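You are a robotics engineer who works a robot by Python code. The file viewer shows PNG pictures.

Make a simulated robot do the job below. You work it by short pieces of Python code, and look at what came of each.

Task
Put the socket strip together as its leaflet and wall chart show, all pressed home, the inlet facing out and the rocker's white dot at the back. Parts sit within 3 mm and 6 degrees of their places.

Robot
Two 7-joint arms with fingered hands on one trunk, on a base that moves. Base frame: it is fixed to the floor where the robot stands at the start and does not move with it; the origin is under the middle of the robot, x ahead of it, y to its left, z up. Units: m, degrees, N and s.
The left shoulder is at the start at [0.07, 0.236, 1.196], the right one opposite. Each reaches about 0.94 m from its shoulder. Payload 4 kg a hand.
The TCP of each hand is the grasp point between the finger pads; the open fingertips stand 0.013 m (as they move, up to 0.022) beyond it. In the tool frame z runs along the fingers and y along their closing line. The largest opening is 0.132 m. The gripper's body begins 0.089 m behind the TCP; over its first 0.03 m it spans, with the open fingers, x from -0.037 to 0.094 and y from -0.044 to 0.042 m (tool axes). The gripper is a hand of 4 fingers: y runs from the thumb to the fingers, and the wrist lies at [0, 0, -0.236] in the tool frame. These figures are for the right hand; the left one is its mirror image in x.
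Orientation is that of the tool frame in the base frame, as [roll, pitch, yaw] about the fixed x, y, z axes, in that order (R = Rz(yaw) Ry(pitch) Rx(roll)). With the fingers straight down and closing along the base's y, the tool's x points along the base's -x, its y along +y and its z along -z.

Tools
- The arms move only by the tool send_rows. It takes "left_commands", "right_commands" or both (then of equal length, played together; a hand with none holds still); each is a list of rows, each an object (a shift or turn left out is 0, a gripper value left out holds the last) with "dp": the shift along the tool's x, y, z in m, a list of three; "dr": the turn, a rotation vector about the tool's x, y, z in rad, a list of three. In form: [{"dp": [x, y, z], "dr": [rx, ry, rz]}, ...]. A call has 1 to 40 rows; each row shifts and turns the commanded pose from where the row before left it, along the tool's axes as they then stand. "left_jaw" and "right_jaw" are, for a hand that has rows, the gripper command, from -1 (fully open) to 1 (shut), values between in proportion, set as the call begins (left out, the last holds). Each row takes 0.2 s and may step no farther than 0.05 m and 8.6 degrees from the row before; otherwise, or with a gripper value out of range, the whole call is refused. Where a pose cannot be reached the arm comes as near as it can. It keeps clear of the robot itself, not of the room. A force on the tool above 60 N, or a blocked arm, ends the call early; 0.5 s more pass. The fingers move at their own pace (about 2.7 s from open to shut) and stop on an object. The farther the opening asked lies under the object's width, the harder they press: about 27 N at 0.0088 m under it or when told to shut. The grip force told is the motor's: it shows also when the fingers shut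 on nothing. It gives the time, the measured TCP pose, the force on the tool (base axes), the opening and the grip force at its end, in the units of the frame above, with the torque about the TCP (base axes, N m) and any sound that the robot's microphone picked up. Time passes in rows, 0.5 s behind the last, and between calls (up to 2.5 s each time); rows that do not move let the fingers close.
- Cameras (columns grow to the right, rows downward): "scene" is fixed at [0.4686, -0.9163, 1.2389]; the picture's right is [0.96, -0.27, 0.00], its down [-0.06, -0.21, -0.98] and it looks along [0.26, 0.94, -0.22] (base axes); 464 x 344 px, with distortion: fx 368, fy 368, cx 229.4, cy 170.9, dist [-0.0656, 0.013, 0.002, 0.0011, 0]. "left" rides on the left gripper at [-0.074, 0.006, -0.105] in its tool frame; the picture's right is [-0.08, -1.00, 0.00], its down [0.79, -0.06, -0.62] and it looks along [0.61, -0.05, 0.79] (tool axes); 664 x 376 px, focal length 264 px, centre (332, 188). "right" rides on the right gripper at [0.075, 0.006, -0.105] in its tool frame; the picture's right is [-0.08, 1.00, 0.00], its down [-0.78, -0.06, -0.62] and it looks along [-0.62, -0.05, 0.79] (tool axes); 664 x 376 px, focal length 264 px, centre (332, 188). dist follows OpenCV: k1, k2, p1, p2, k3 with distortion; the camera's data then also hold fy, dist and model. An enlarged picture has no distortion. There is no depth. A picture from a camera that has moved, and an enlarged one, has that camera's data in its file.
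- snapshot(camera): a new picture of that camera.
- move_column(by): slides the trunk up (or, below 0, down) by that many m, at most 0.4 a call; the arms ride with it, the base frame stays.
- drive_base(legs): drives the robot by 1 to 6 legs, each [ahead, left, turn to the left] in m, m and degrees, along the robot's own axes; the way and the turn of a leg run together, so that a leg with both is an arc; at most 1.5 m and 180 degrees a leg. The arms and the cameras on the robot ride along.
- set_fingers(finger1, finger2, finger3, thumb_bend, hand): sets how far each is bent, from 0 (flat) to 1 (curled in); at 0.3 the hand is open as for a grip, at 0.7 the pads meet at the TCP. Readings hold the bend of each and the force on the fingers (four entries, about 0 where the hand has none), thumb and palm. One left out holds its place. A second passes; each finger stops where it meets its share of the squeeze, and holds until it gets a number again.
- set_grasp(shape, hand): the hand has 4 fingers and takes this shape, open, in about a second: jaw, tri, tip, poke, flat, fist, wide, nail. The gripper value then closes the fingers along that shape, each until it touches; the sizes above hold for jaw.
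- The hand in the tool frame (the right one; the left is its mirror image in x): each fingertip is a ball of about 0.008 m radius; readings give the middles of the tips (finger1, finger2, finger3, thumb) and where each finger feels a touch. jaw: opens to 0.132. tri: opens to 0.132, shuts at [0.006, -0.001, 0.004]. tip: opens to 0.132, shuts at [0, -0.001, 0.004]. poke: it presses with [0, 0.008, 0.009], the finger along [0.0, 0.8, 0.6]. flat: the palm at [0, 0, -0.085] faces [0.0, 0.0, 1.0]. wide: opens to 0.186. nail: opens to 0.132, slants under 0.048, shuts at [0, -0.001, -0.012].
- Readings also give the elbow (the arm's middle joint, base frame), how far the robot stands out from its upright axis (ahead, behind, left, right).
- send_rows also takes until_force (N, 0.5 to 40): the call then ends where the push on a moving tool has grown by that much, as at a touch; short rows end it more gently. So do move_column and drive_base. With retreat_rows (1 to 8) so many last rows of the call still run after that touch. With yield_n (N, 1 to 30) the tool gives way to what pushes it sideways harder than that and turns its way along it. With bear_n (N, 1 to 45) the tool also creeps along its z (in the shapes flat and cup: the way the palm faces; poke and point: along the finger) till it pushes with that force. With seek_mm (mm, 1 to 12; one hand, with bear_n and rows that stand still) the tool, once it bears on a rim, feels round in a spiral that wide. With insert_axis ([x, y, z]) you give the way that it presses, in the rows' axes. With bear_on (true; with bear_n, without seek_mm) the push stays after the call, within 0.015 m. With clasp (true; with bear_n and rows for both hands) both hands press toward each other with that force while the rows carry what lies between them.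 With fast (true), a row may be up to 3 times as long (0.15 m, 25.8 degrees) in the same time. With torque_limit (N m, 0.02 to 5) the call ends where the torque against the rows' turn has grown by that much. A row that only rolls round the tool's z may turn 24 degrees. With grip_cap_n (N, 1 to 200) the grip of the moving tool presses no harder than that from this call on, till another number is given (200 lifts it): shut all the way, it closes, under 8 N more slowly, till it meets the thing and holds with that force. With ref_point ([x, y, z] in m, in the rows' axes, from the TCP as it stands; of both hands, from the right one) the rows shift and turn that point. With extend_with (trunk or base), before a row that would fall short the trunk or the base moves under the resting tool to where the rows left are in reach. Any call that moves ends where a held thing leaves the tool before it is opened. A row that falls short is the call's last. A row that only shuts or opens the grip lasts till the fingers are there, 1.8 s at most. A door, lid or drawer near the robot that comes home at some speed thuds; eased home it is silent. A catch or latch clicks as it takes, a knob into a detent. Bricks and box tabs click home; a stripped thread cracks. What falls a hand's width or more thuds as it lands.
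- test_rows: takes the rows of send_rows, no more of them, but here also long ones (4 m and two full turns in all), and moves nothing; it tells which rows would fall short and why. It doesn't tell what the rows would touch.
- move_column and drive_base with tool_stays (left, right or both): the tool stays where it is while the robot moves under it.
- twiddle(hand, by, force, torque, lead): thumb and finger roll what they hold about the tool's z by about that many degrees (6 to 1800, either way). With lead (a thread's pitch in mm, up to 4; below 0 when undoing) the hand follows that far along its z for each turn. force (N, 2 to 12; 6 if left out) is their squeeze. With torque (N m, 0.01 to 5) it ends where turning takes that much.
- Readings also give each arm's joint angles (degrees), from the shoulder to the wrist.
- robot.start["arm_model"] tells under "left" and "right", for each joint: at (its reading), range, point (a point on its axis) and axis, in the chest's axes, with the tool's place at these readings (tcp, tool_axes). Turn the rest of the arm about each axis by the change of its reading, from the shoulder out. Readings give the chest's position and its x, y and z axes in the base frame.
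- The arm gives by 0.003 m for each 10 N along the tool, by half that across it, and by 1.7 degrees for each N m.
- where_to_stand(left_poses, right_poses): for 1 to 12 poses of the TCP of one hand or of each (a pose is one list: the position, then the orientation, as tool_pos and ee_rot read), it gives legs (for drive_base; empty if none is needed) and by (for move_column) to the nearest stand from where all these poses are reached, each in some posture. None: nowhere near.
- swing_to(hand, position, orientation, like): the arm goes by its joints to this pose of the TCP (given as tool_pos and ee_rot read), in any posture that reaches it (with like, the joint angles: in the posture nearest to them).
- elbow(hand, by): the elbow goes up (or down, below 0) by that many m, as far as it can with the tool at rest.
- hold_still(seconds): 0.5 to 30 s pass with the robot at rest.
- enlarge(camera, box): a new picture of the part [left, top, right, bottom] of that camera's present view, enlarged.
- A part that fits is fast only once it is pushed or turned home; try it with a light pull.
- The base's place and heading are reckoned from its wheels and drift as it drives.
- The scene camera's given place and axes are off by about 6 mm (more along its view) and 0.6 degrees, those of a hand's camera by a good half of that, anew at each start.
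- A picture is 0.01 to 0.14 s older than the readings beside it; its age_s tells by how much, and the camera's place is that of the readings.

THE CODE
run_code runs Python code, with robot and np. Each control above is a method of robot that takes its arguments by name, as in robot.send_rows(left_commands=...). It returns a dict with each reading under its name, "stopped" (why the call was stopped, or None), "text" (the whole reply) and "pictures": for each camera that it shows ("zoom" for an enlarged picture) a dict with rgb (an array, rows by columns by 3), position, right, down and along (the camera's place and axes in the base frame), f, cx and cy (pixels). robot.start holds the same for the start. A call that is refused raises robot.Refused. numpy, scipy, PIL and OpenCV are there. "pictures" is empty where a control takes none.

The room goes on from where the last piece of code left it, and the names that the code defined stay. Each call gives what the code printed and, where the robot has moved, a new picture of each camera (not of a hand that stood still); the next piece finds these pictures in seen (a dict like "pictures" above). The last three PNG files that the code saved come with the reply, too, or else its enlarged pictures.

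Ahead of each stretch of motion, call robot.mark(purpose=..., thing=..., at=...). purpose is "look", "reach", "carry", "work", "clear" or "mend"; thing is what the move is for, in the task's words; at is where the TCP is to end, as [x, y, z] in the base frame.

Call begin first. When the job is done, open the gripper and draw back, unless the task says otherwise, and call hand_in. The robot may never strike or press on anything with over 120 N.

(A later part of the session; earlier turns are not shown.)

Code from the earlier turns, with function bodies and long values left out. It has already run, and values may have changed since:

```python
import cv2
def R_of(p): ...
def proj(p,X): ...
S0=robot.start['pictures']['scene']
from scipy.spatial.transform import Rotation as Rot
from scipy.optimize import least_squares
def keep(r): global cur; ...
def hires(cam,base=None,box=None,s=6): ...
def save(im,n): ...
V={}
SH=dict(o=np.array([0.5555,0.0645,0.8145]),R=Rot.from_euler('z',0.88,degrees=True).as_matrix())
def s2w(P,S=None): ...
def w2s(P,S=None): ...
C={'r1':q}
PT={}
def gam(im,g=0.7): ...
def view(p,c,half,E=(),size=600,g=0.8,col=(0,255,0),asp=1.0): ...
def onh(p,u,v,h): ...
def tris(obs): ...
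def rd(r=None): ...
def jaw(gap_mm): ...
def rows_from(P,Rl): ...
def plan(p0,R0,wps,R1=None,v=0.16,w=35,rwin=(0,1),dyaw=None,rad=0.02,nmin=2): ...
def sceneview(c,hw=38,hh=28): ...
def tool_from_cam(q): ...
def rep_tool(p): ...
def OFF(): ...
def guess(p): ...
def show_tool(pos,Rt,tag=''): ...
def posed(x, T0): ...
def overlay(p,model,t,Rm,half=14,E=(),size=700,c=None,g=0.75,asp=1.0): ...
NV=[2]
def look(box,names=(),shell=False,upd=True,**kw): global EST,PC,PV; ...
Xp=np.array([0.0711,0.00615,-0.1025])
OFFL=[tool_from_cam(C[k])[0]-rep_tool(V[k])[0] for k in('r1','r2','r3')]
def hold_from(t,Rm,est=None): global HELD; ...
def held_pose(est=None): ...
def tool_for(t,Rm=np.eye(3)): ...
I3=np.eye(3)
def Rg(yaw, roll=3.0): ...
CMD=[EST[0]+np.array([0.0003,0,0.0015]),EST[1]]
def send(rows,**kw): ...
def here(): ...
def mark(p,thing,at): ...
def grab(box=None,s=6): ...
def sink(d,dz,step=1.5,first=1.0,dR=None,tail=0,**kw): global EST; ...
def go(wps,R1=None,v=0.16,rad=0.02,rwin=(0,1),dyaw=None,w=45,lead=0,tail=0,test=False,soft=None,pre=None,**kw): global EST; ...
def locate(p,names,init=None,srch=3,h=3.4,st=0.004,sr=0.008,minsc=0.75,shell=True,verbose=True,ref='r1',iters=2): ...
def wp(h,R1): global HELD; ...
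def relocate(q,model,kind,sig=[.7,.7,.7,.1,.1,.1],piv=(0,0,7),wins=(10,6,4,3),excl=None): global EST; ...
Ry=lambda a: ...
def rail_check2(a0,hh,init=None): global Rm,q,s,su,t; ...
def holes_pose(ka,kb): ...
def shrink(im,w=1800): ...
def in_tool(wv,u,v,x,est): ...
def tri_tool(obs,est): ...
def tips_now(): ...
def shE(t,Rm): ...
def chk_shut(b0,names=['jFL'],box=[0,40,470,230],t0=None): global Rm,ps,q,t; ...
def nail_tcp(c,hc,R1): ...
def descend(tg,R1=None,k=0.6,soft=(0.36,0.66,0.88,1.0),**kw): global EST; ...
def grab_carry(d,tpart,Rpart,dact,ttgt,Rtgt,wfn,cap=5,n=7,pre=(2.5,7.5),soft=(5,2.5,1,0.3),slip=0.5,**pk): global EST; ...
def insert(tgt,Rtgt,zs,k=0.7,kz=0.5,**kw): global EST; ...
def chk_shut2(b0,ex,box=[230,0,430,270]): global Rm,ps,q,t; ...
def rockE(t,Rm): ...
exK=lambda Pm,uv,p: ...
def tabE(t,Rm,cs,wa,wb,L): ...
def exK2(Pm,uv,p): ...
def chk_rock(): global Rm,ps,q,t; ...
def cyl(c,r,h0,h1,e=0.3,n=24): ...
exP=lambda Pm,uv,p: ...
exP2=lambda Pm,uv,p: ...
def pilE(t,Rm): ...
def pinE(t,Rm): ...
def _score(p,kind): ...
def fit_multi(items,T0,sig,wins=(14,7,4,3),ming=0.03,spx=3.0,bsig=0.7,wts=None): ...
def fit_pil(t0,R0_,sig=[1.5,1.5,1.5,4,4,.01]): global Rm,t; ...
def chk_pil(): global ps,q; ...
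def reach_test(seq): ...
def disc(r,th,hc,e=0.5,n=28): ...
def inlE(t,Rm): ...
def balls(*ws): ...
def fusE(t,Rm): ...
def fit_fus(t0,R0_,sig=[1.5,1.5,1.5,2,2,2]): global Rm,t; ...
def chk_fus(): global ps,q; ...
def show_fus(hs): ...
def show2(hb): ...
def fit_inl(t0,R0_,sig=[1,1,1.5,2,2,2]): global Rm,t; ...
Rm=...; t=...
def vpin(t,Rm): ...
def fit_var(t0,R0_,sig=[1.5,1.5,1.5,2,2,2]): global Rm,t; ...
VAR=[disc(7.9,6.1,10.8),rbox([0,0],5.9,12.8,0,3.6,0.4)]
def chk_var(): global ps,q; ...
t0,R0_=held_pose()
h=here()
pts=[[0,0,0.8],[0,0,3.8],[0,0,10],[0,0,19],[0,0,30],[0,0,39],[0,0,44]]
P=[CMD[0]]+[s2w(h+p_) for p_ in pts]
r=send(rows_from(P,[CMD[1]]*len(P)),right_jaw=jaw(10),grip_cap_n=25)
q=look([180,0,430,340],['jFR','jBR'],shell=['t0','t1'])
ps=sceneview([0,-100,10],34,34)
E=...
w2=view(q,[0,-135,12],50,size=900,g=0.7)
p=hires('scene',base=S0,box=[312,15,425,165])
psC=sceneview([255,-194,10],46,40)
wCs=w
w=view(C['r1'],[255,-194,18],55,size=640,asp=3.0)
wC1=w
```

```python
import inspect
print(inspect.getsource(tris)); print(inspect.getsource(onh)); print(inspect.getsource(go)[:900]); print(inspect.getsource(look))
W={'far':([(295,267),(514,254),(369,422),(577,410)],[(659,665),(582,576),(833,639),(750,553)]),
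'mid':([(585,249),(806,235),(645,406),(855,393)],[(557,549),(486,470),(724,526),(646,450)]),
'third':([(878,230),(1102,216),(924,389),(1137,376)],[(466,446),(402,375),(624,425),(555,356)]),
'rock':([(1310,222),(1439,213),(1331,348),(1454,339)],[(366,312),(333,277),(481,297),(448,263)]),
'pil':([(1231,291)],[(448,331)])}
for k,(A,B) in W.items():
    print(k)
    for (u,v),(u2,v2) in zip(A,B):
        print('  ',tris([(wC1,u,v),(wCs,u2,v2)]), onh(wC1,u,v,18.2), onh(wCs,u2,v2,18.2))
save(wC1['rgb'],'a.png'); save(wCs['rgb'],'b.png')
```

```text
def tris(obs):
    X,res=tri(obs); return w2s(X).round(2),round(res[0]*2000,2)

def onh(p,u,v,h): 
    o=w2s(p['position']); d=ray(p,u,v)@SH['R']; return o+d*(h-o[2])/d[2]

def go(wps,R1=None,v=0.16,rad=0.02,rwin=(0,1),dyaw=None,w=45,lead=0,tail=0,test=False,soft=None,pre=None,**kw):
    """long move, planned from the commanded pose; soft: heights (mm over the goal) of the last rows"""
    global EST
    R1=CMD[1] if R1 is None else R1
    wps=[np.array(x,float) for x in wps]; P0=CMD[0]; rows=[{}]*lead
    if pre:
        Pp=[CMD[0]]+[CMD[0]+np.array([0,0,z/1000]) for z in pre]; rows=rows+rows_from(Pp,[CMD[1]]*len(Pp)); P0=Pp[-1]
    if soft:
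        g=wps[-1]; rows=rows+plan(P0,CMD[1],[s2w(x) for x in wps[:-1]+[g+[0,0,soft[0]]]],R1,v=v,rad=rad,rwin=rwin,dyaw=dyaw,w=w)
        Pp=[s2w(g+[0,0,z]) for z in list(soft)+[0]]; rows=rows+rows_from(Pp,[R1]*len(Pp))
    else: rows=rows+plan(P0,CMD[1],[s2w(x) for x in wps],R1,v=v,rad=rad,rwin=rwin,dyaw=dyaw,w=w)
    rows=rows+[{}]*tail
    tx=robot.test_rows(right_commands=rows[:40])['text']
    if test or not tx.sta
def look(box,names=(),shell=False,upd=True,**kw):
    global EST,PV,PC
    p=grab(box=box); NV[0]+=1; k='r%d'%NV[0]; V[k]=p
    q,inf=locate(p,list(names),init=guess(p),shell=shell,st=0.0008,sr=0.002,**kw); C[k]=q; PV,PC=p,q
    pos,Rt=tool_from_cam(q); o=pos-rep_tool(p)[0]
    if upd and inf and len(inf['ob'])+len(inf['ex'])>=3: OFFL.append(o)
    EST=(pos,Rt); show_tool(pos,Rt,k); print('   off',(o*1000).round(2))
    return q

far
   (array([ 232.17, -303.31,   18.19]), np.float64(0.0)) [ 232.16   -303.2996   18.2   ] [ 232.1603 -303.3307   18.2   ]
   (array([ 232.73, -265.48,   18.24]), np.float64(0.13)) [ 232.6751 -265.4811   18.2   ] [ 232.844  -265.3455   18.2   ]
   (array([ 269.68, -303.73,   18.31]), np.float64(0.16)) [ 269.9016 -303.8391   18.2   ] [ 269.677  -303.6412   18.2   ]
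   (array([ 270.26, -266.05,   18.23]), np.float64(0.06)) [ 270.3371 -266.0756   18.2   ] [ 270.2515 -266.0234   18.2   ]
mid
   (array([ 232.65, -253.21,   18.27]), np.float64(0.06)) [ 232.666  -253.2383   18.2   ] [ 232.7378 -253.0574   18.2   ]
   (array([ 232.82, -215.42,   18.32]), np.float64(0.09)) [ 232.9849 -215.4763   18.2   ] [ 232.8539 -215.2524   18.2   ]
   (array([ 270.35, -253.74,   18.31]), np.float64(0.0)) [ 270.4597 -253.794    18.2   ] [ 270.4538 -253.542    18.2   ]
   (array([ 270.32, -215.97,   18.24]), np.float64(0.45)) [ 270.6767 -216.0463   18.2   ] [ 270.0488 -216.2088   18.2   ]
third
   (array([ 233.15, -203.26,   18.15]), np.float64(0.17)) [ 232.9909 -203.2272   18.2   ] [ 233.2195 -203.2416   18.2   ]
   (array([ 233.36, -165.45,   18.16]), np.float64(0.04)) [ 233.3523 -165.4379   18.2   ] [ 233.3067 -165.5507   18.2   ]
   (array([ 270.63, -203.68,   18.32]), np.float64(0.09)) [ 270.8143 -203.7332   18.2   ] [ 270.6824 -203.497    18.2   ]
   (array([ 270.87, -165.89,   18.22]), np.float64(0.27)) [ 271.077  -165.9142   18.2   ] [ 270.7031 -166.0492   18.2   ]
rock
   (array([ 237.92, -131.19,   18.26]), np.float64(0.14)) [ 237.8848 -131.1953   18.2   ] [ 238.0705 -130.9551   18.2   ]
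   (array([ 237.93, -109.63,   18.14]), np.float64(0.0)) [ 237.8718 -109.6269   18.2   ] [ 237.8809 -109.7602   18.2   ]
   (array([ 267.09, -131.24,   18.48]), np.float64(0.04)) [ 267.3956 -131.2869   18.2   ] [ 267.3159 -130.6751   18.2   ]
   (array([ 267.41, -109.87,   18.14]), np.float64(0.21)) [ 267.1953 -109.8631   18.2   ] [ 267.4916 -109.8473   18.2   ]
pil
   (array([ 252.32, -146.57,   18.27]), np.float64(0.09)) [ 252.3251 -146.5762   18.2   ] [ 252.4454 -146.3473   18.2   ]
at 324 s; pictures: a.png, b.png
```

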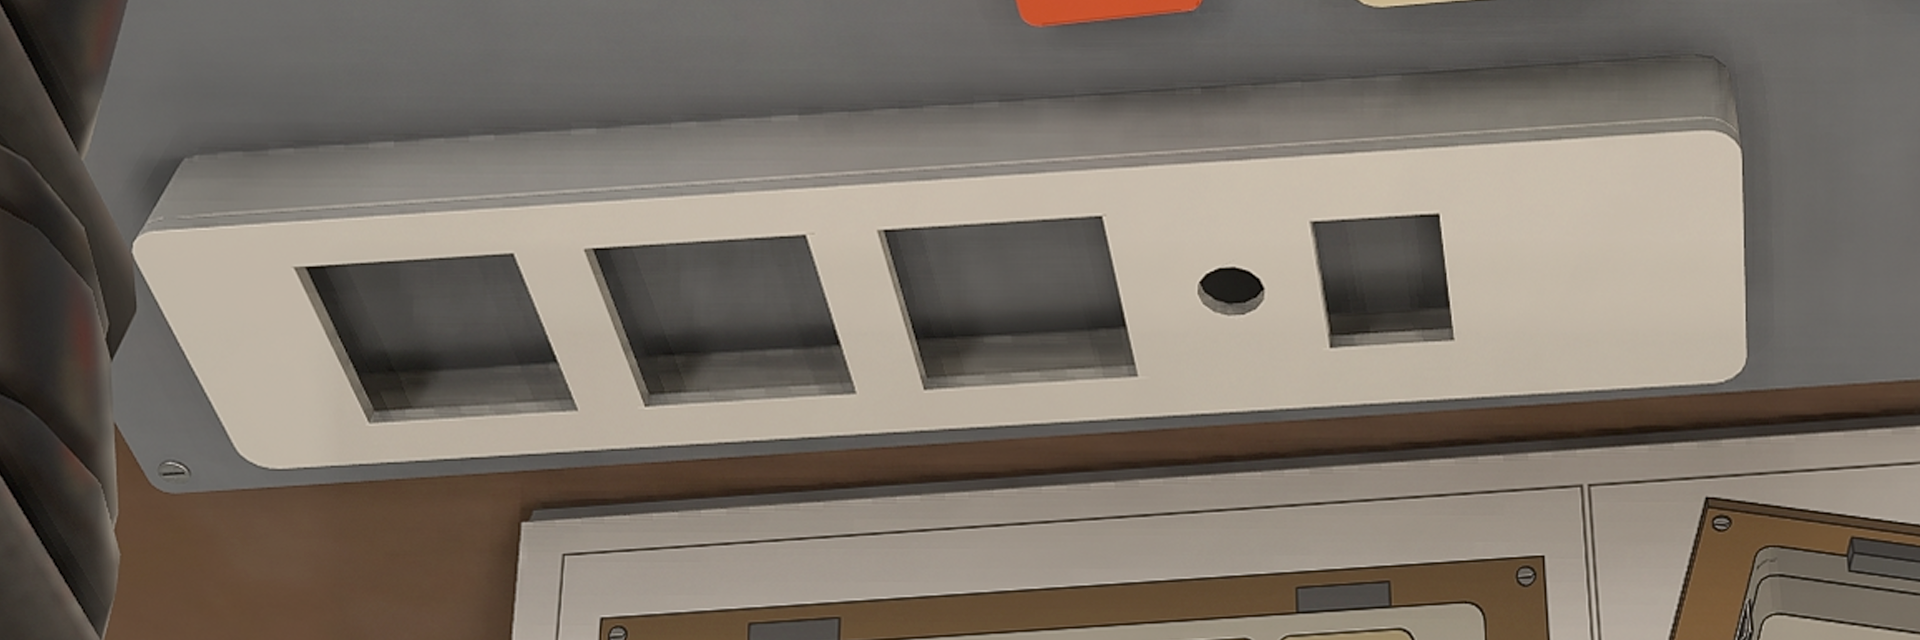

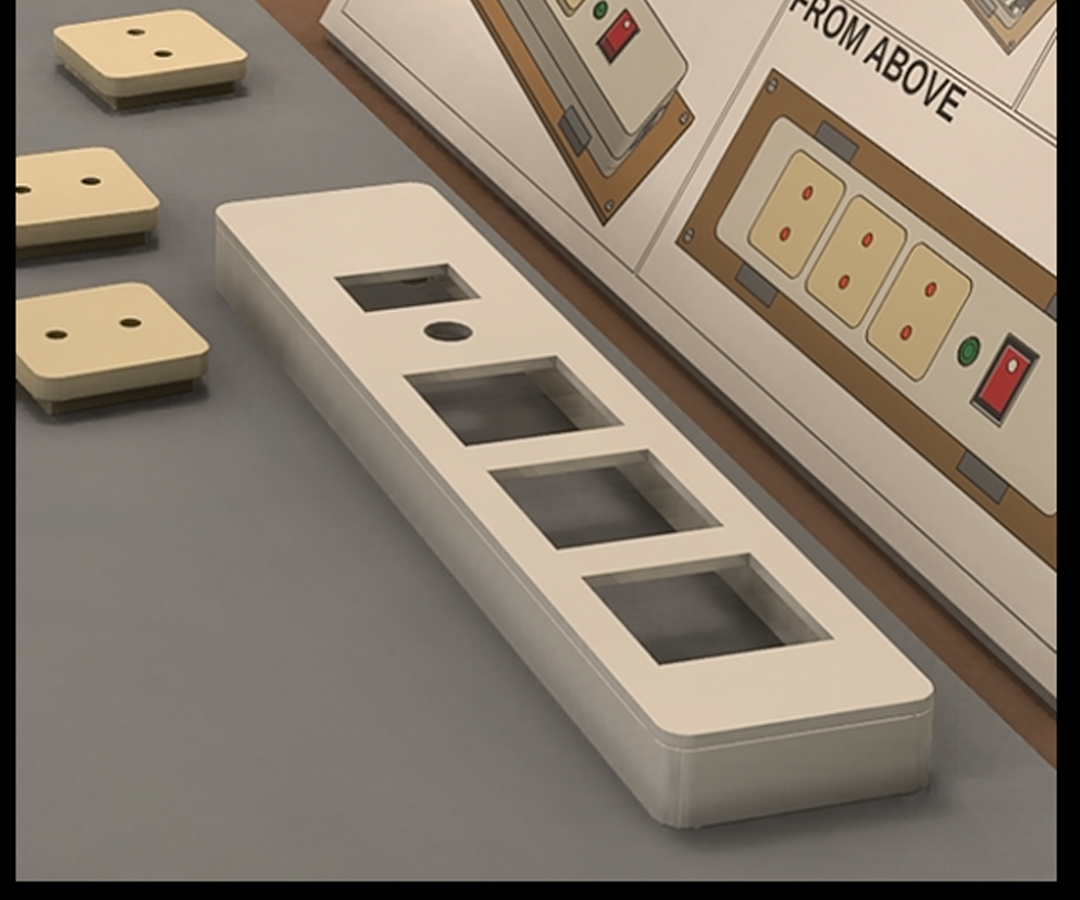

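```python
def rect_samples(ca,cb,ha,hb,h,inward,step=2.0,m=1.5,rc=0):
    # points with in-plane normals pointing from the bright top toward the darker side
    P=[];N=[]; s=-1 if inward else 1; mm=m+rc
    for sg in(-1,1):
        for b in np.arange(-hb+mm,hb-mm+.01,step): P.append([ca+sg*ha,cb+b,h]); N.append([s*sg,0,0])
        for a in np.arange(-ha+mm,ha-mm+.01,step/1.5): P.append([ca+a,cb+sg*hb,h]); N.append([0,s*sg,0])
    return np.array(P,float),np.array(N,float)
def cover_pts(W=18.85,RA=14.7,RB=10.8,PR=5.8,HA=29,HB=136,top=28,outer=True):
    L=[rect_samples(0,b,W,W,top,True) for b in(50,0,-50)]+[rect_samples(0,-114,RA,RB,top,True,step=1.5)]
    th=np.linspace(0,2*np.pi,20,endpoint=False); L.append((np.c_[PR*np.cos(th),-88+PR*np.sin(th),th*0+top],-np.c_[np.cos(th),np.sin(th),th*0]))
    if outer: L.append(rect_samples(0,-40,HA,HB,top,False,step=3,rc=8))
    return np.vstack([l[0] for l in L]),np.vstack([l[1] for l in L]),np.concatenate([[i]*len(l[0]) for i,l in enumerate(L)])
def lum(p): return cv2.GaussianBlur(np.log(p['rgb'].astype(np.float32).mean(2)+12),(0,0),0.8)
def fit_edges(ps,PN,T0,sig,wins=(14,7,4,3),ming=0.04,spx=3.0,excl=None,wts=None,S=None,ret=False):
    P_,N_=PN[:2]; Ss=S or [lum(p) for p in ps]; x=np.zeros(6); sig=np.array(sig,float); wts=wts or [1]*len(ps)
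    for win in wins:
        data=[]
        for p,S_ in zip(ps,Ss):
            t,Rm=posed(x,T0); X=P_@Rm.T+t; Tn=np.cross(N_,[0,0,1.]) if len(PN)<4 else PN[3]
            uv=proj(p,s2w(X)); tg=proj(p,s2w(X+0.2*Tn@Rm.T))-uv; n=np.c_[tg[:,1],-tg[:,0]]; n/=np.linalg.norm(n,axis=1)[:,None]+1e-9
            n*=np.sign(((proj(p,s2w(X+0.2*N_@Rm.T))-uv)*n).sum(1))[:,None]
            ds=np.arange(-win,win+.01,0.5); qq=uv[:,None]+ds[None,:,None]*n[:,None]
            pr=cv2.remap(S_,qq[...,0].astype(np.float32),qq[...,1].astype(np.float32),cv2.INTER_LINEAR)
            g=np.zeros_like(pr); g[:,1:-1]=pr[:,:-2]-pr[:,2:]
            gi=(g*np.exp(-(ds/win)**2*0.5)).argmax(1); ar=np.arange(len(gi)); gm=g[ar,gi]
            ok=(gm>ming)&(gi>1)&(gi<len(ds)-2)&(uv[:,0]>win)&(uv[:,1]>win)&(uv[:,0]<S_.shape[1]-win)&(uv[:,1]<S_.shape[0]-win)&((s2w(X)-p['position'])@p['along']>0.02)
            if excl is not None: ok&=~excl(P_,uv,p)
            gi=np.clip(gi,1,len(ds)-2); a_,b_,c_=g[ar,gi-1],g[ar,gi],g[ar,gi+1]
            off=ds[gi]+0.5*np.clip((a_-c_)/(2*(a_-2*b_+c_)-1e-9),-1,1)
            data.append((p,np.where(ok)[0],n[ok],(uv+n*off[:,None])[ok]))
        def raws(x):
            t,Rm=posed(x,T0); return [((proj(p,s2w(P_[i]@Rm.T+t))-E)*n).sum(1) if len(i) else np.zeros(0) for p,i,n,E in data]
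        c=max(0.8,win/4)
        def f(x): return np.r_[np.concatenate([wt*np.sign(r)*c*np.sqrt(np.log1p((r/c)**2))/spx for r,wt in zip(raws(x),wts)]),x/sig]
        x=least_squares(f,x,x_scale=np.minimum(sig,1)).x
    t,Rm=posed(x,T0); rs=raws(x)
    print(' edges n',[len(r) for r in rs],'res',[round(float(np.median(np.abs(r))),2) if len(r) else None for r in rs],'x',x.round(2),'-> t',t.round(2),'rot',Rot.from_matrix(Rm).as_euler('xyz',degrees=True).round(2))
    return (t,Rm,data,rs) if ret else (t,Rm)
def dots(w,PN,t,Rm,col=(0,255,0),r=4):
    im=w['rgb'].copy()
    for u,v in proj(w,s2w(PN[0]@Rm.T+t)):
        if abs(u)<1e4 and abs(v)<1e4: cv2.circle(im,(int(round(u*4)),int(round(v*4))),r,col,-1,cv2.LINE_AA,2)
    return im
CV=cover_pts()
RZ=lambda d: Rot.from_euler('z',d,degrees=True).as_matrix()
T0=(np.array([251.6,-234.6,18.2-28]),RZ(179.48),np.array([0,-40,28.]))
tC,RC,dat,rs=fit_edges([C['r1'],C['s0']],CV,T0,[1,1,1,.3,.3,.5],wins=(5,3,2),ret=True)
for (p,i,n,E),r in zip(dat,rs):
    for g in range(6):
        m=CV[2][i]==g
        if m.any():
            o=[]
            for nn in([1,0,0],[-1,0,0],[0,1,0],[0,-1,0]):
                mm=m&(CV[1][i]@np.array(nn)>0.7); o.append(round(float(np.median(r[mm])),2) if mm.any() else None)
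            print(g,m.sum(),o)
save(dots(wC1,CV,tC,RC,r=6),'a.png'); save(dots(wCs,CV,tC,RC,r=6),'b.png')
print(cur['left_tool_pos'] if 'left_tool_pos' in cur else [k for k in cur if k.startswith('left')], s2w([0,0,0]))
```

```text
edges n [539, 580] res [0.2, 0.11] x [-0.11 -0.03  0.08 -0.1  -0.24 -0.02] -> t [ 251.59 -234.67   -9.65] rot [  0.09   0.24 179.46]
0 90 [0.01, 0.05, 0.24, 0.38]
1 90 [0.03, 0.04, 0.28, 0.43]
2 90 [0.04, 0.04, 0.35, 0.54]
3 79 [0.05, -0.09, -0.03, -1.34]
4 20 [-0.36, -0.82, -0.7, -0.6]
5 170 [-0.07, -0.12, None, None]
0 90 [0.02, 0.04, -0.33, 0.4]
1 90 [0.1, 0.01, -0.09, 0.12]
2 90 [-0.03, 0.1, 0.02, 0.06]
3 80 [-0.11, -0.03, 0.01, -0.53]
4 20 [-0.76, -0.39, -0.27, -0.64]
5 210 [-0.12, -0.03, 0.67, 0.26]
[0.5838, 0.4203, 1.1025] [0.5555 0.0645 0.8145]
at 324 s; pictures: a.png, b.png
```

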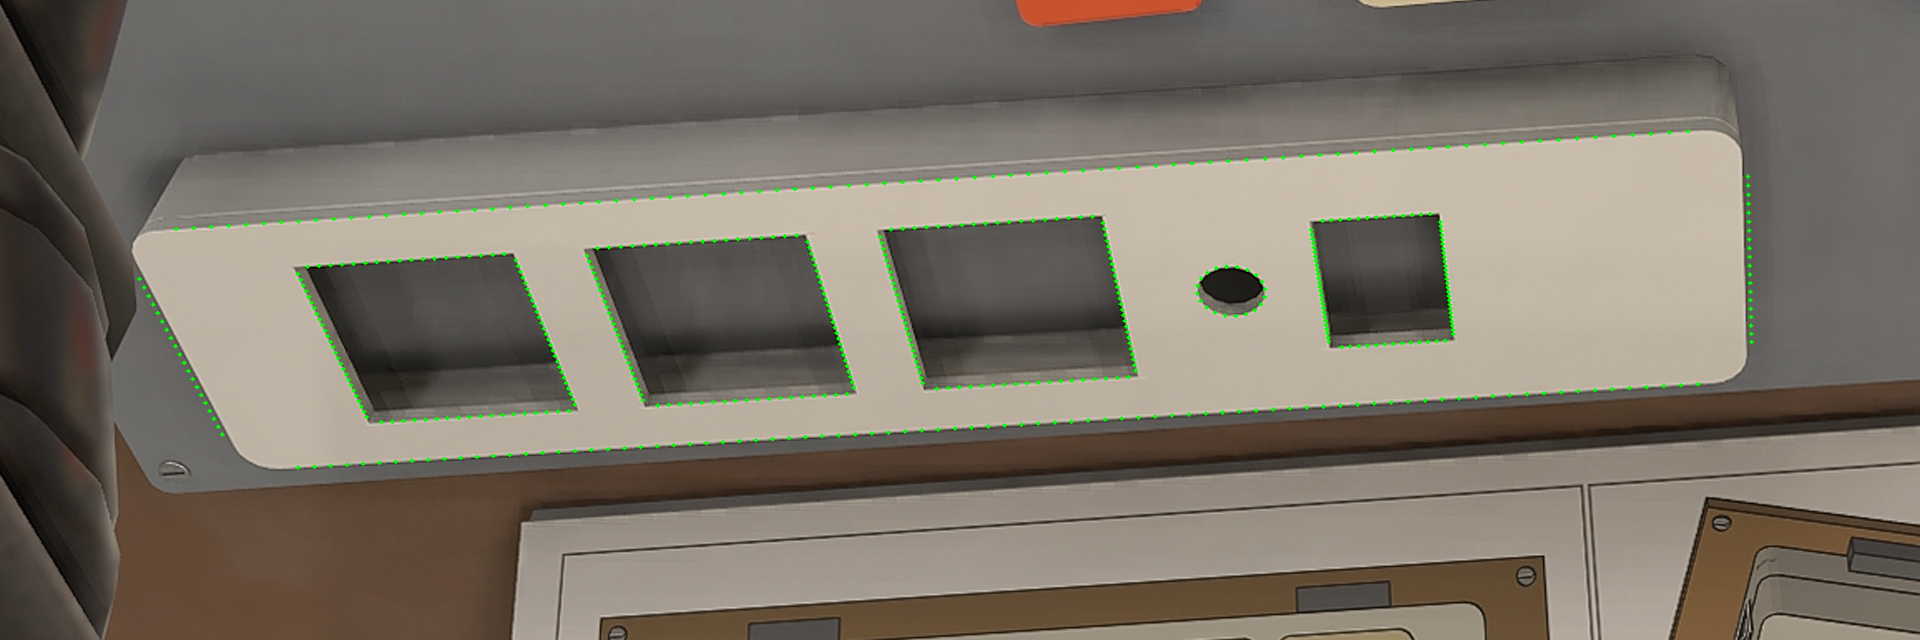

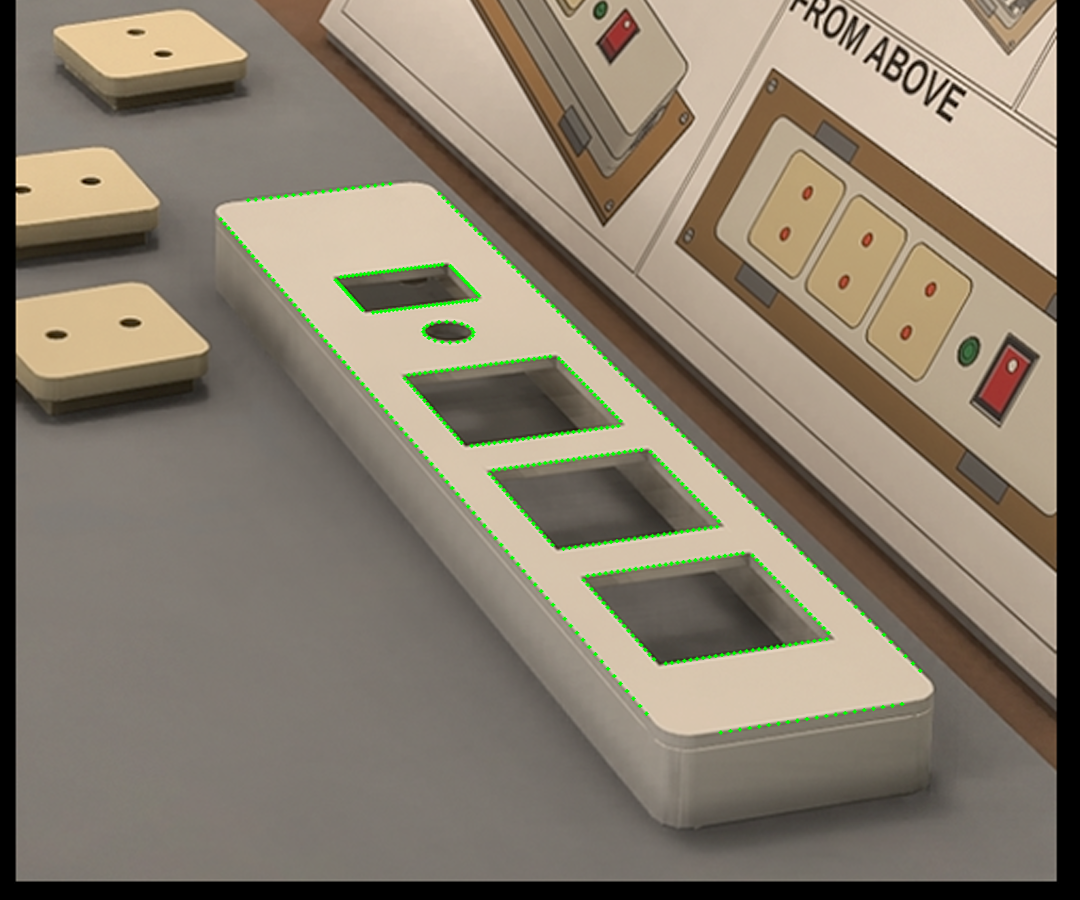

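```python
CV=cover_pts(RB=10.6,PR=5.6,HB=135)
tC=np.array([251.6,-234.65,18.22-28]); RC=RZ(179.47)
gp=tC+RC@np.array([0,-44,28.]); print(gp)
R1=Rg(90-0.53,0.8); hov=np.array([gp[0],gp[1],25.0])
print(reach_test([(0,270),(hov+[0,0,45],89.5,0.8),(hov-[0,0,9],89.5,0.8),(hov+[0,0,50],89.5,0.8),([0,-44,80],270,0.8),([0,-44,22],270,0.8)]))
rows=plan(CMD[0],CMD[1],[s2w([gp[0],gp[1],72]),s2w(hov)],R1,v=0.16,rad=0.03,rwin=(0,0.86),dyaw=-180,w=45); print(len(rows), robot.test_rows(right_commands=rows[:40])['text'])
```

```text
[ 252.007  -190.6519   18.22  ]
every row is in reach
right fingertips at the last pose, as now bent (base frame): [[0.461, -0.004, 0.848], [0.547, 0.021, 0.831], [0.457, 0.042, 0.85], [0.574, 0.021, 0.832]]
39 every row is in reach
right fingertips at the last pose, as now bent (base frame): [[0.915, -0.098, 0.846], [0.828, -0.121, 0.83], [0.918, -0.144, 0.848], [0.801, -0.122, 0.832]]
at 324 s; pictures: scene
```

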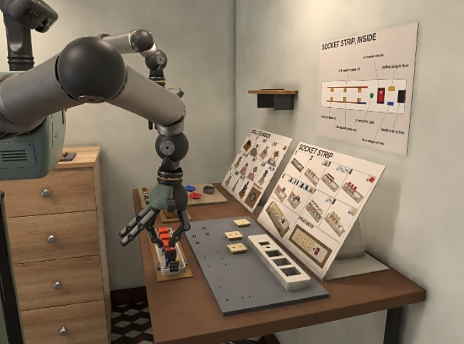

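```python
for y in (90,270):
    Rt=SH['R'].T@Rg(y,0); print(y,'x',Rt[:,0].round(2),'y',Rt[:,1].round(2),'cam',(Rt@Xp*1000).round(1))
print(w2s(PC['position']).round(1), cur['right_joints'] if 'right_joints' in cur else [k for k in cur if 'joint' in k])
```

```text
90 x [0. 1. 0.] y [ 1. -0.  0.] cam [  6.2  71.1 102.5]
270 x [-0. -1.  0.] y [-1.  0.  0.] cam [ -6.2 -71.1 102.5]
[  -9.1 -213.2  163.3] ['left_joint angles', 'right_joint angles', "right joints allow a turn about the tool's z of"]
at 324 s; pictures: none, as the robot has not moved
```

```python
mark('reach','cover',hov)
r=keep(robot.set_grasp(shape='jaw',hand='right')); print(r['right_finger_gap'],r['right_fingertips'])
r=go([[gp[0],gp[1],72],hov],R1,v=0.16,rad=0.03,rwin=(0,0.86),dyaw=-180,w=45,right_jaw=jaw(76))
tips_now(); print(r['right_joint angles'], r["right joints allow a turn about the tool's z of"])
```

```text
0.1322 [[0.0229, 0.0749, 0.005], [-0.0001, 0.0723, 0.006], [-0.0224, 0.0755, 0.0041], [0.0004, -0.0708, 0.0062]]
t 332.9 | F [-0.8, 0.0, -0.2] T [-0.02, 0.0, -0.01] gap 0.0762 grip 0.1 ff [0.1, 0.0, 0.0, 0.0, 0.1, 0.0] | heard [] | stop None
rep tool(shell) [ 254.55 -191.33   21.91] tilt a,b / yaw [-0.2  -0.3  89.62]
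tips f1,f2,f3,th [ 300.2 -168.    16.4] [ 300.  -191.7   16.6] [ 300.5 -214.5   17.4] [ 206.7 -191.2   17.2]
[97.7, 28.3, -121.0, 55.8, -70.1, 20.7, 118.9] [60.0, -300.0]
at 333 s; pictures: scene, right
```

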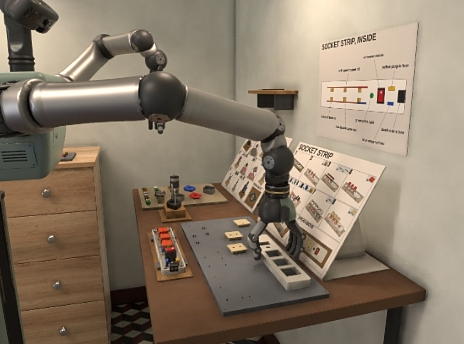

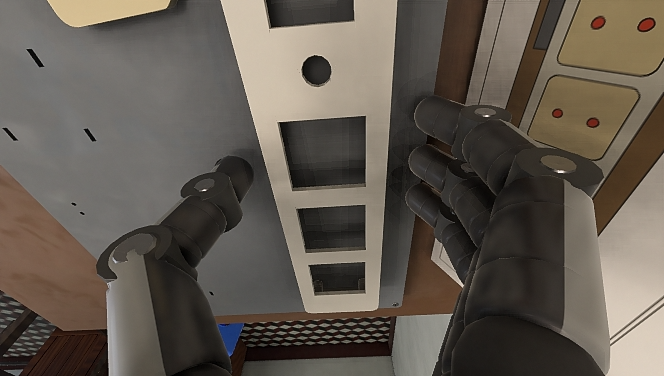

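```python
def cam_on_model(q,t_seen,R_seen,t_true,R_true):
    # the model is seen at (t_seen,R_seen) but lies at (t_true,R_true): move the camera
    Rd=R_true@R_seen.T; q2=dict(q); c=w2s(q['position']); q2['position']=s2w(t_true+Rd@(c-t_seen)); Rw=SH['R']@Rd@SH['R'].T
    q2['right'],q2['down'],q2['along']=R_of(q)@Rw.T; return q2
p=grab(box=[200,0,420,330],s=4); print(p['rgb'].shape); q=guess(p)
ts_,Rs_=fit_edges([q],CV,(tC,RC,np.array([0,-44,28.])),[4,4,4,1,1,1],wins=(50,25,12,6,3))
q2=cam_on_model(q,ts_,Rs_,tC,RC); EST=tool_from_cam(q2); show_tool(*EST,'vs cover'); print('cmd',here(), 'off',(EST[0]-rep_tool(p)[0])*1000, OFF()*1000)
tips_now(); C['c1']=q2; save(dots(q,CV,ts_,Rs_),'a.png')
```

```text
(1320, 880, 3)
 edges n [469] res [0.44] x [-0.25 -0.04  0.57 -0.07 -0.34 -0.04] -> t [ 251.48 -234.72   -9.16] rot [  0.06   0.34 179.43]
vs cover tool(shell) [ 254.1  -191.26   21.91] tilt a,b / yaw [-0.02 -0.22 89.62]
cmd [ 252.007  -190.6519   25.    ] off [-3.6704 -0.5585  0.6315] [-3.9463 -0.6018  1.2124]
tips f1,f2,f3,th [ 299.8 -167.9   16.2] [ 299.5 -191.6   16.4] [ 300.1 -214.4   17.2] [ 206.2 -191.1   17.4]
at 333 s; pictures: a.png
```

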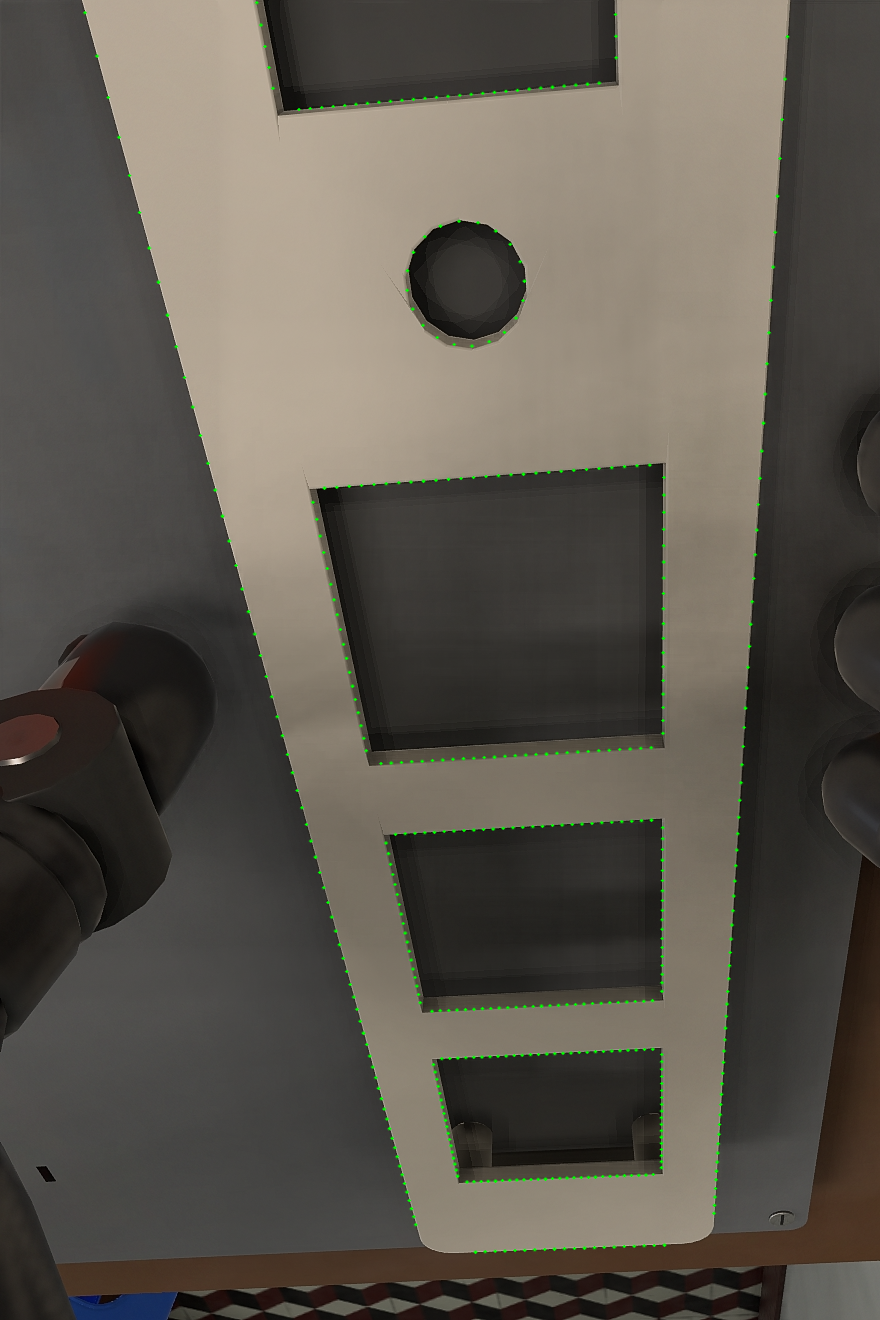

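```python
OFFL.extend([EST[0]-rep_tool(p)[0]]*3)
mark('reach','cover',[252.2,-190.7,17.2])
r=sink([-1.7,0.3,0],4.6,step=1.6,first=1.4,right_jaw=jaw(68)); tips_now()
e0=(EST[0].copy(),EST[1].copy())
if abs(w2s(e0[0])[2]-17.3)<1.6 and abs(w2s(e0[0])[0]-252.3)<1.8 and not r['stopped']:
    hold_from(tC,RC,e0)
    h=here(); mark('carry','cover',h+[0,0,26])
    P=[CMD[0]]*6+[s2w(h+[0,0,z]) for z in (1.5,5,11,18,24,26)]
    r=send(rows_from(P,[CMD[1]]*len(P)),right_jaw=1.0,grip_cap_n=20); EST=(rd()[0]+OFF(),rd()[1]); show_tool(*EST,'rep'); tips_now(); print(r.get('right_touch'))
```

```text
t 334.0 | F [0.6, -0.7, 0.1] T [-0.01, 0.02, 0.01] gap 0.0676 grip 0.0 ff [0.1, 0.1, 0.0, 0.1, 0.0, 0.0] | heard [] | stop None
rep tool(shell) [ 252.37 -190.88   17.35] tilt a,b / yaw [-0.2  -0.3  89.62]
tips f1,f2,f3,th [ 294.5 -169.1   12.4] [ 295.1 -190.9   12.7] [ 294.6 -214.3   12.2] [ 209.1 -190.7   13.1]
held in tool [-43.92  -0.57  26.9 ] [  0.3   -0.2  -90.15]
t 337.3 | F [-0.2, 0.4, -0.2] T [0.01, 0.02, -0.01] gap 0.0528 grip 19.7 ff [6.0, 6.6, 6.0, 0.0, 18.6, 0.0] | heard [] | stop None
rep tool(shell) [ 252.36 -191.28   42.45] tilt a,b / yaw [-0.2  -0.3  89.62]
tips f1,f2,f3,th [ 286.3 -168.5   37.8] [ 286.4 -192.5   38.4] [ 286.5 -215.    37.3] [ 216.2 -190.    39.2]
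[[0.0231, 0.0293, 0.0047], [0.0002, 0.0288, 0.0054], [-0.023, 0.0299, 0.0046], [0.0, -0.0292, 0.0034]]
at 337 s; pictures: scene, right
```

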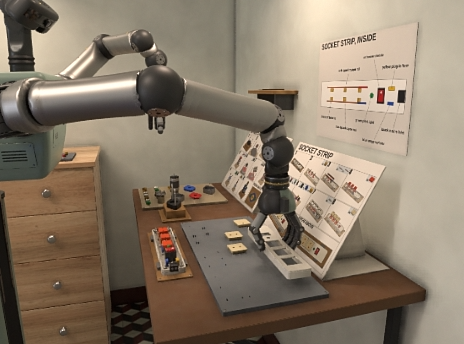

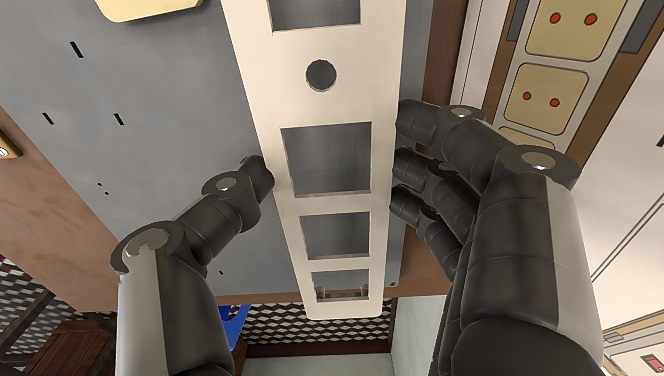

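```python
def lum(p): return cv2.GaussianBlur(p['rgb'].astype(np.float32).mean(2)/110,(0,0),0.8)
def cov_excl(Pm,uv,p): return np.zeros(len(uv),bool)
p=grab(box=[200,0,420,330],s=4); q=guess(p); t_,R_=held_pose()
ts_,Rs_=fit_edges([q],CV,(t_,R_,np.array([0,-44,28.])),[3,3,3,1,1,1],wins=(40,20,10,5,3),ming=0.03)
EST=tool_from_cam(q); hold_from(ts_,Rs_)
ps=sceneview(ts_+Rs_@np.array([0,-10,24.]),hw=40,hh=34)
t2,R2=fit_edges([ps],CV,(ts_,Rs_,np.array([0,-44,28.])),[1,.3,1,.5,.5,.5],wins=(8,4,3),ming=0.03)
save(dots(q,CV,ts_,Rs_),'a.png'); w=view(ps,ts_+Rs_@np.array([0,-10,24.]),85,size=900,asp=1.15); save(dots(w,CV,ts_,Rs_),'b.png')
```

```text
edges n [467] res [0.52] x [-0.23  0.36 -0.02 -0.07  0.46 -0.  ] -> t [ 251.14 -234.73   15.36] rot [  0.08  -0.46 179.47]
held in tool [-44.04  -0.66  26.52] [  0.23  -0.65 -90.14]
 edges n [451] res [0.15] x [ 0.55  0.04  1.66  0.09 -0.    0.1 ] -> t [ 251.76 -234.64   16.95] rot [ -0.01  -0.46 179.57]
at 337 s; pictures: a.png, b.png
```

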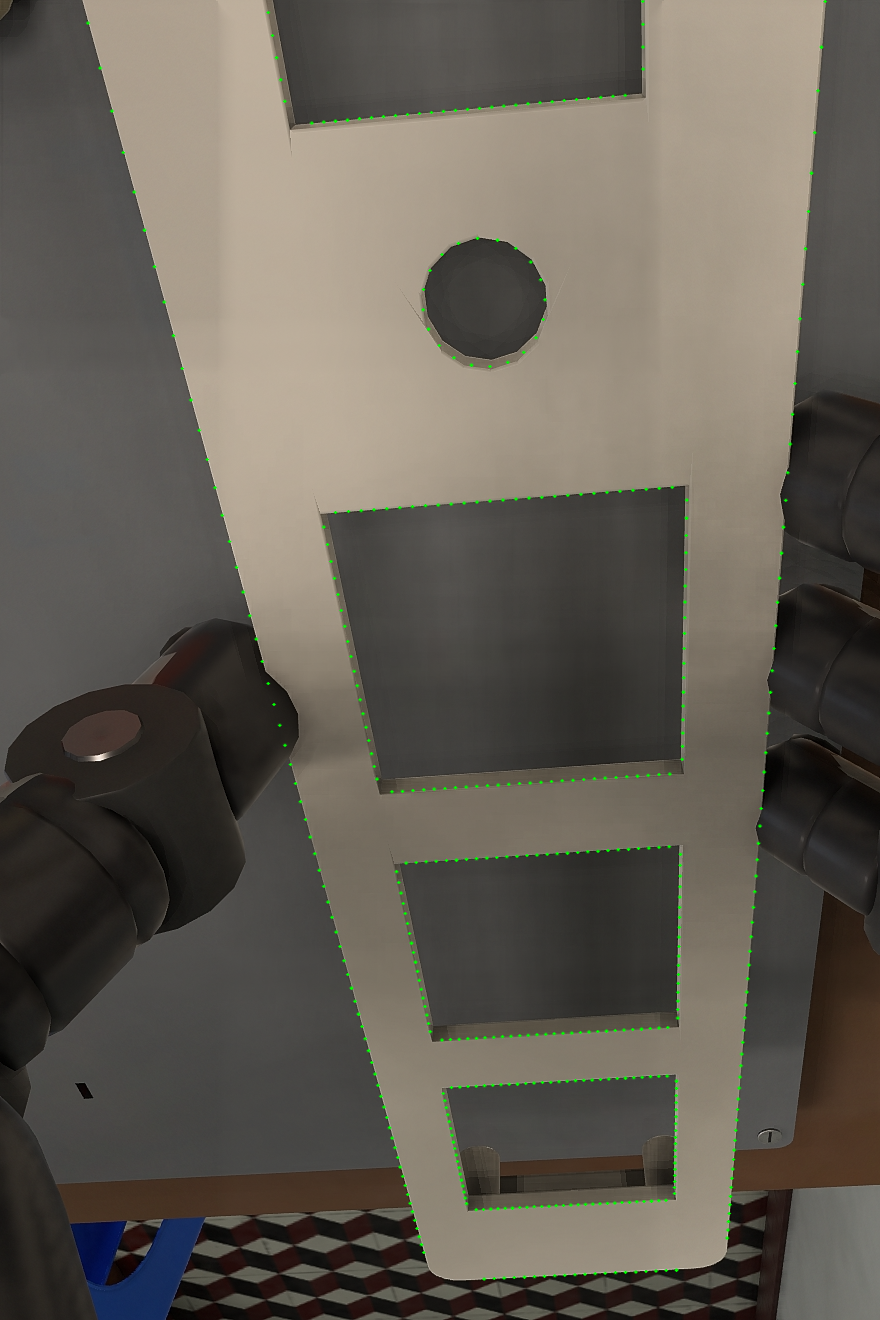

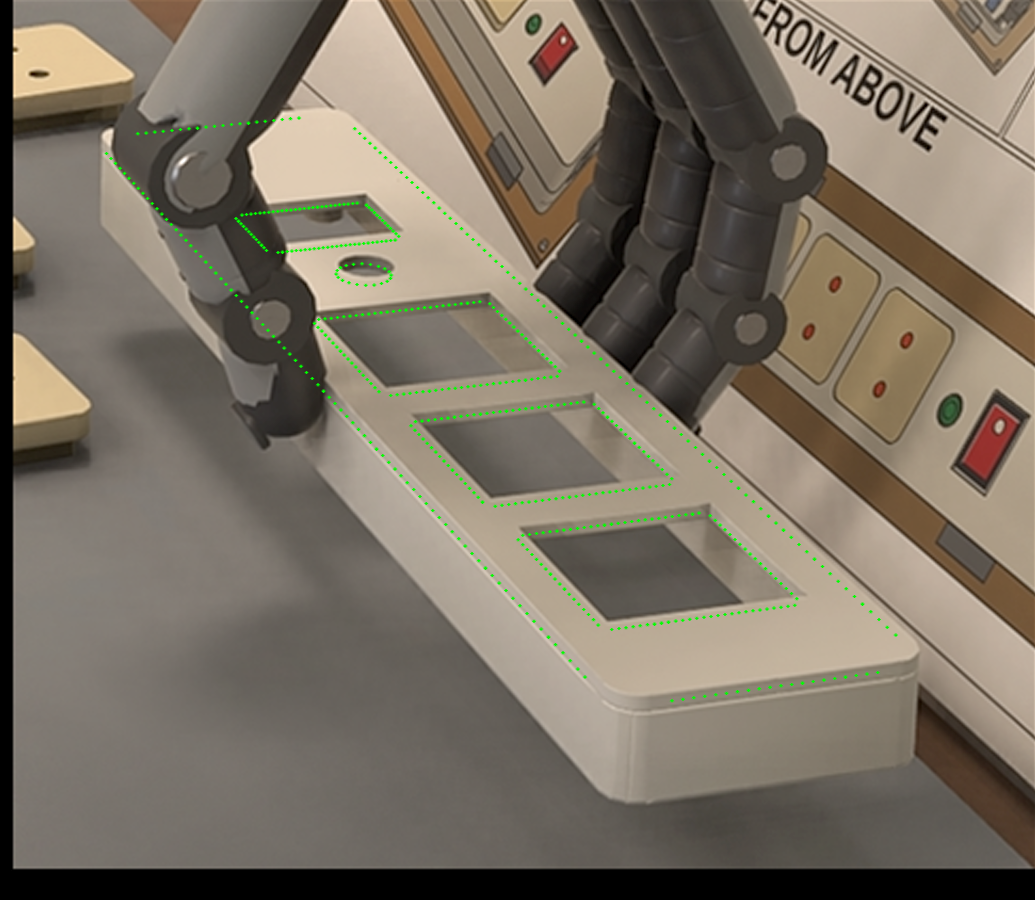

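```python
hold_from(ts_+[0,0,0.5],Rs_)
g,R1=tool_for(np.array([0,0,16.]),I3); print(g); show_tool(s2w(g),R1)
h=here(); wps=[[h[0]-8,h[1]+4,74],[g[0],g[1],74],g]
rows=plan(CMD[0],CMD[1],[s2w(x) for x in wps],R1,v=0.16,rad=0.025,rwin=(0.04,0.88),dyaw=180,w=45); print(len(rows))
mark('carry','cover',g)
r=go(wps,R1,v=0.16,rad=0.025,rwin=(0.04,0.88),dyaw=180,w=45)
```

```text
held in tool [-44.04  -0.66  26.02] [  0.23  -0.65 -90.14]
[ -0.254  -43.9377  42.1964]
 tool(shell) [ -0.25 -43.94  42.2 ] tilt a,b / yaw [ -0.65  -0.22 -89.86]
39
t 345.4 | F [-0.4, -0.8, 0.2] T [-0.01, -0.05, -0.03] gap 0.0528 grip 20.0 ff [5.9, 6.6, 6.1, 0.1, 18.6, 0.0] | heard [] | stop None
rep tool(shell) [ -0.   -43.69  42.15] tilt a,b / yaw [ -1.5    0.   -89.98]
at 345 s; pictures: scene, right
```

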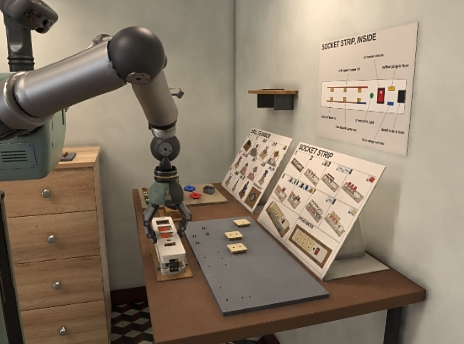

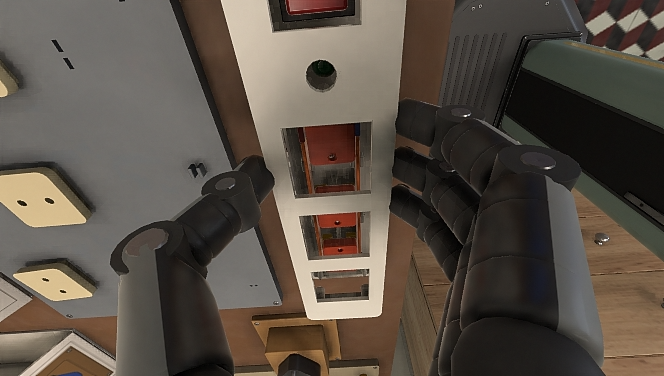

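```python
q=look([0,0,420,345],['F2a','F2b','F3a','F3b','t0','t2','tFL'],upd=False)
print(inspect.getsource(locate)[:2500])
t_,R_=held_pose(); print(t_.round(2),Rot.from_matrix(R_).as_euler('xyz',degrees=True).round(2))
ts_,Rs_=fit_edges([q],CV,(t_,R_,np.array([0,-44,28.])),[3,3,3,1,1,1],wins=(20,10,5,3),ming=0.03)
ps=sceneview([0,-60,25],hw=34,hh=36)
t2,R2=fit_edges([ps],CV,(ts_,Rs_,np.array([0,-44,28.])),[1,.3,1,.5,.5,.5],wins=(10,5,3),ming=0.03)
w=view(ps,[0,-90,25],75,size=1000,asp=1.0); save(dots(w,CV,ts_,Rs_),'b.png'); save(cv2.resize(dots(q,CV,ts_,Rs_,r=8),None,fx=.6,fy=.6,interpolation=cv2.INTER_AREA),'a.png')
```

```text
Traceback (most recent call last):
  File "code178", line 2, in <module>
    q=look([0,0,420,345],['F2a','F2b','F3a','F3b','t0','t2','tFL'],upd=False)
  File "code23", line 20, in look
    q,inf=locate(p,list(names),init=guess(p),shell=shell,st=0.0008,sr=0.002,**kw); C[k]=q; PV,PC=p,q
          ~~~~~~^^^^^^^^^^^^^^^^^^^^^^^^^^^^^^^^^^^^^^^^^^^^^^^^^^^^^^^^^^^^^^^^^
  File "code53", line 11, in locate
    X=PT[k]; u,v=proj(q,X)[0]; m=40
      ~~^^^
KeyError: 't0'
at 345 s; pictures: 2391_zoom.png, 2392_zoom.png, 2393_zoom.png
```

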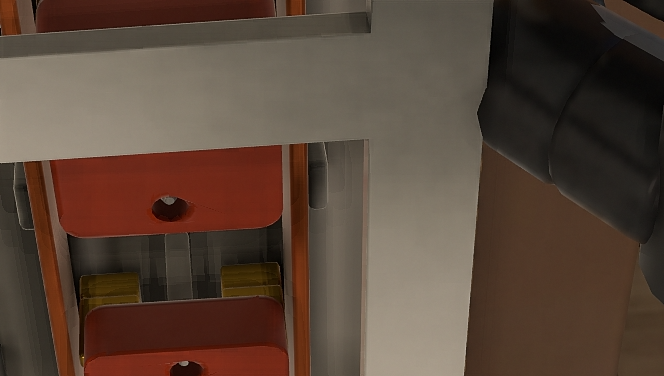

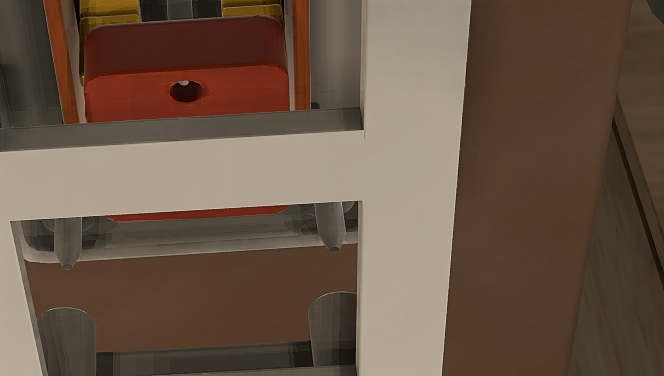

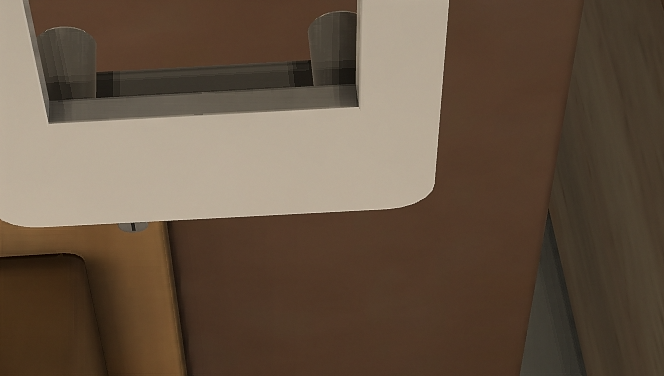

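```python
print(list(PT)); k='r%d'%NV[0]; p=V[k]; print(k,p['rgb'].shape)
q=guess(p); im=gam(p['rgb'],0.8).copy()
for n_ in PT:
    u,v=proj(q,PT[n_])[0]
    if 0<u<im.shape[1] and 0<v<im.shape[0] and (PT[n_]-q['position'])@q['along']>0: cv2.circle(im,(int(u),int(v)),4,(0,255,0),-1); cv2.putText(im,n_,(int(u)+8,int(v)),0,1,(0,255,0),2)
save(cv2.resize(im,None,fx=.7,fy=.7,interpolation=cv2.INTER_AREA),'a.png')
```

```text
['jBL', 'jBR', 'jFR', 'tFL', 'tFR', 'tBR', 'F3a', 'F3b', 'F2a', 'F2b', 'F1a', 'F1b', 'S3a', 'S3b', 'S2a', 'S2b', 'S1a', 'S1b', 'Ia', 'Ib', 'jFL']
r112 (2070, 2520, 3)
at 345 s; pictures: a.png
```

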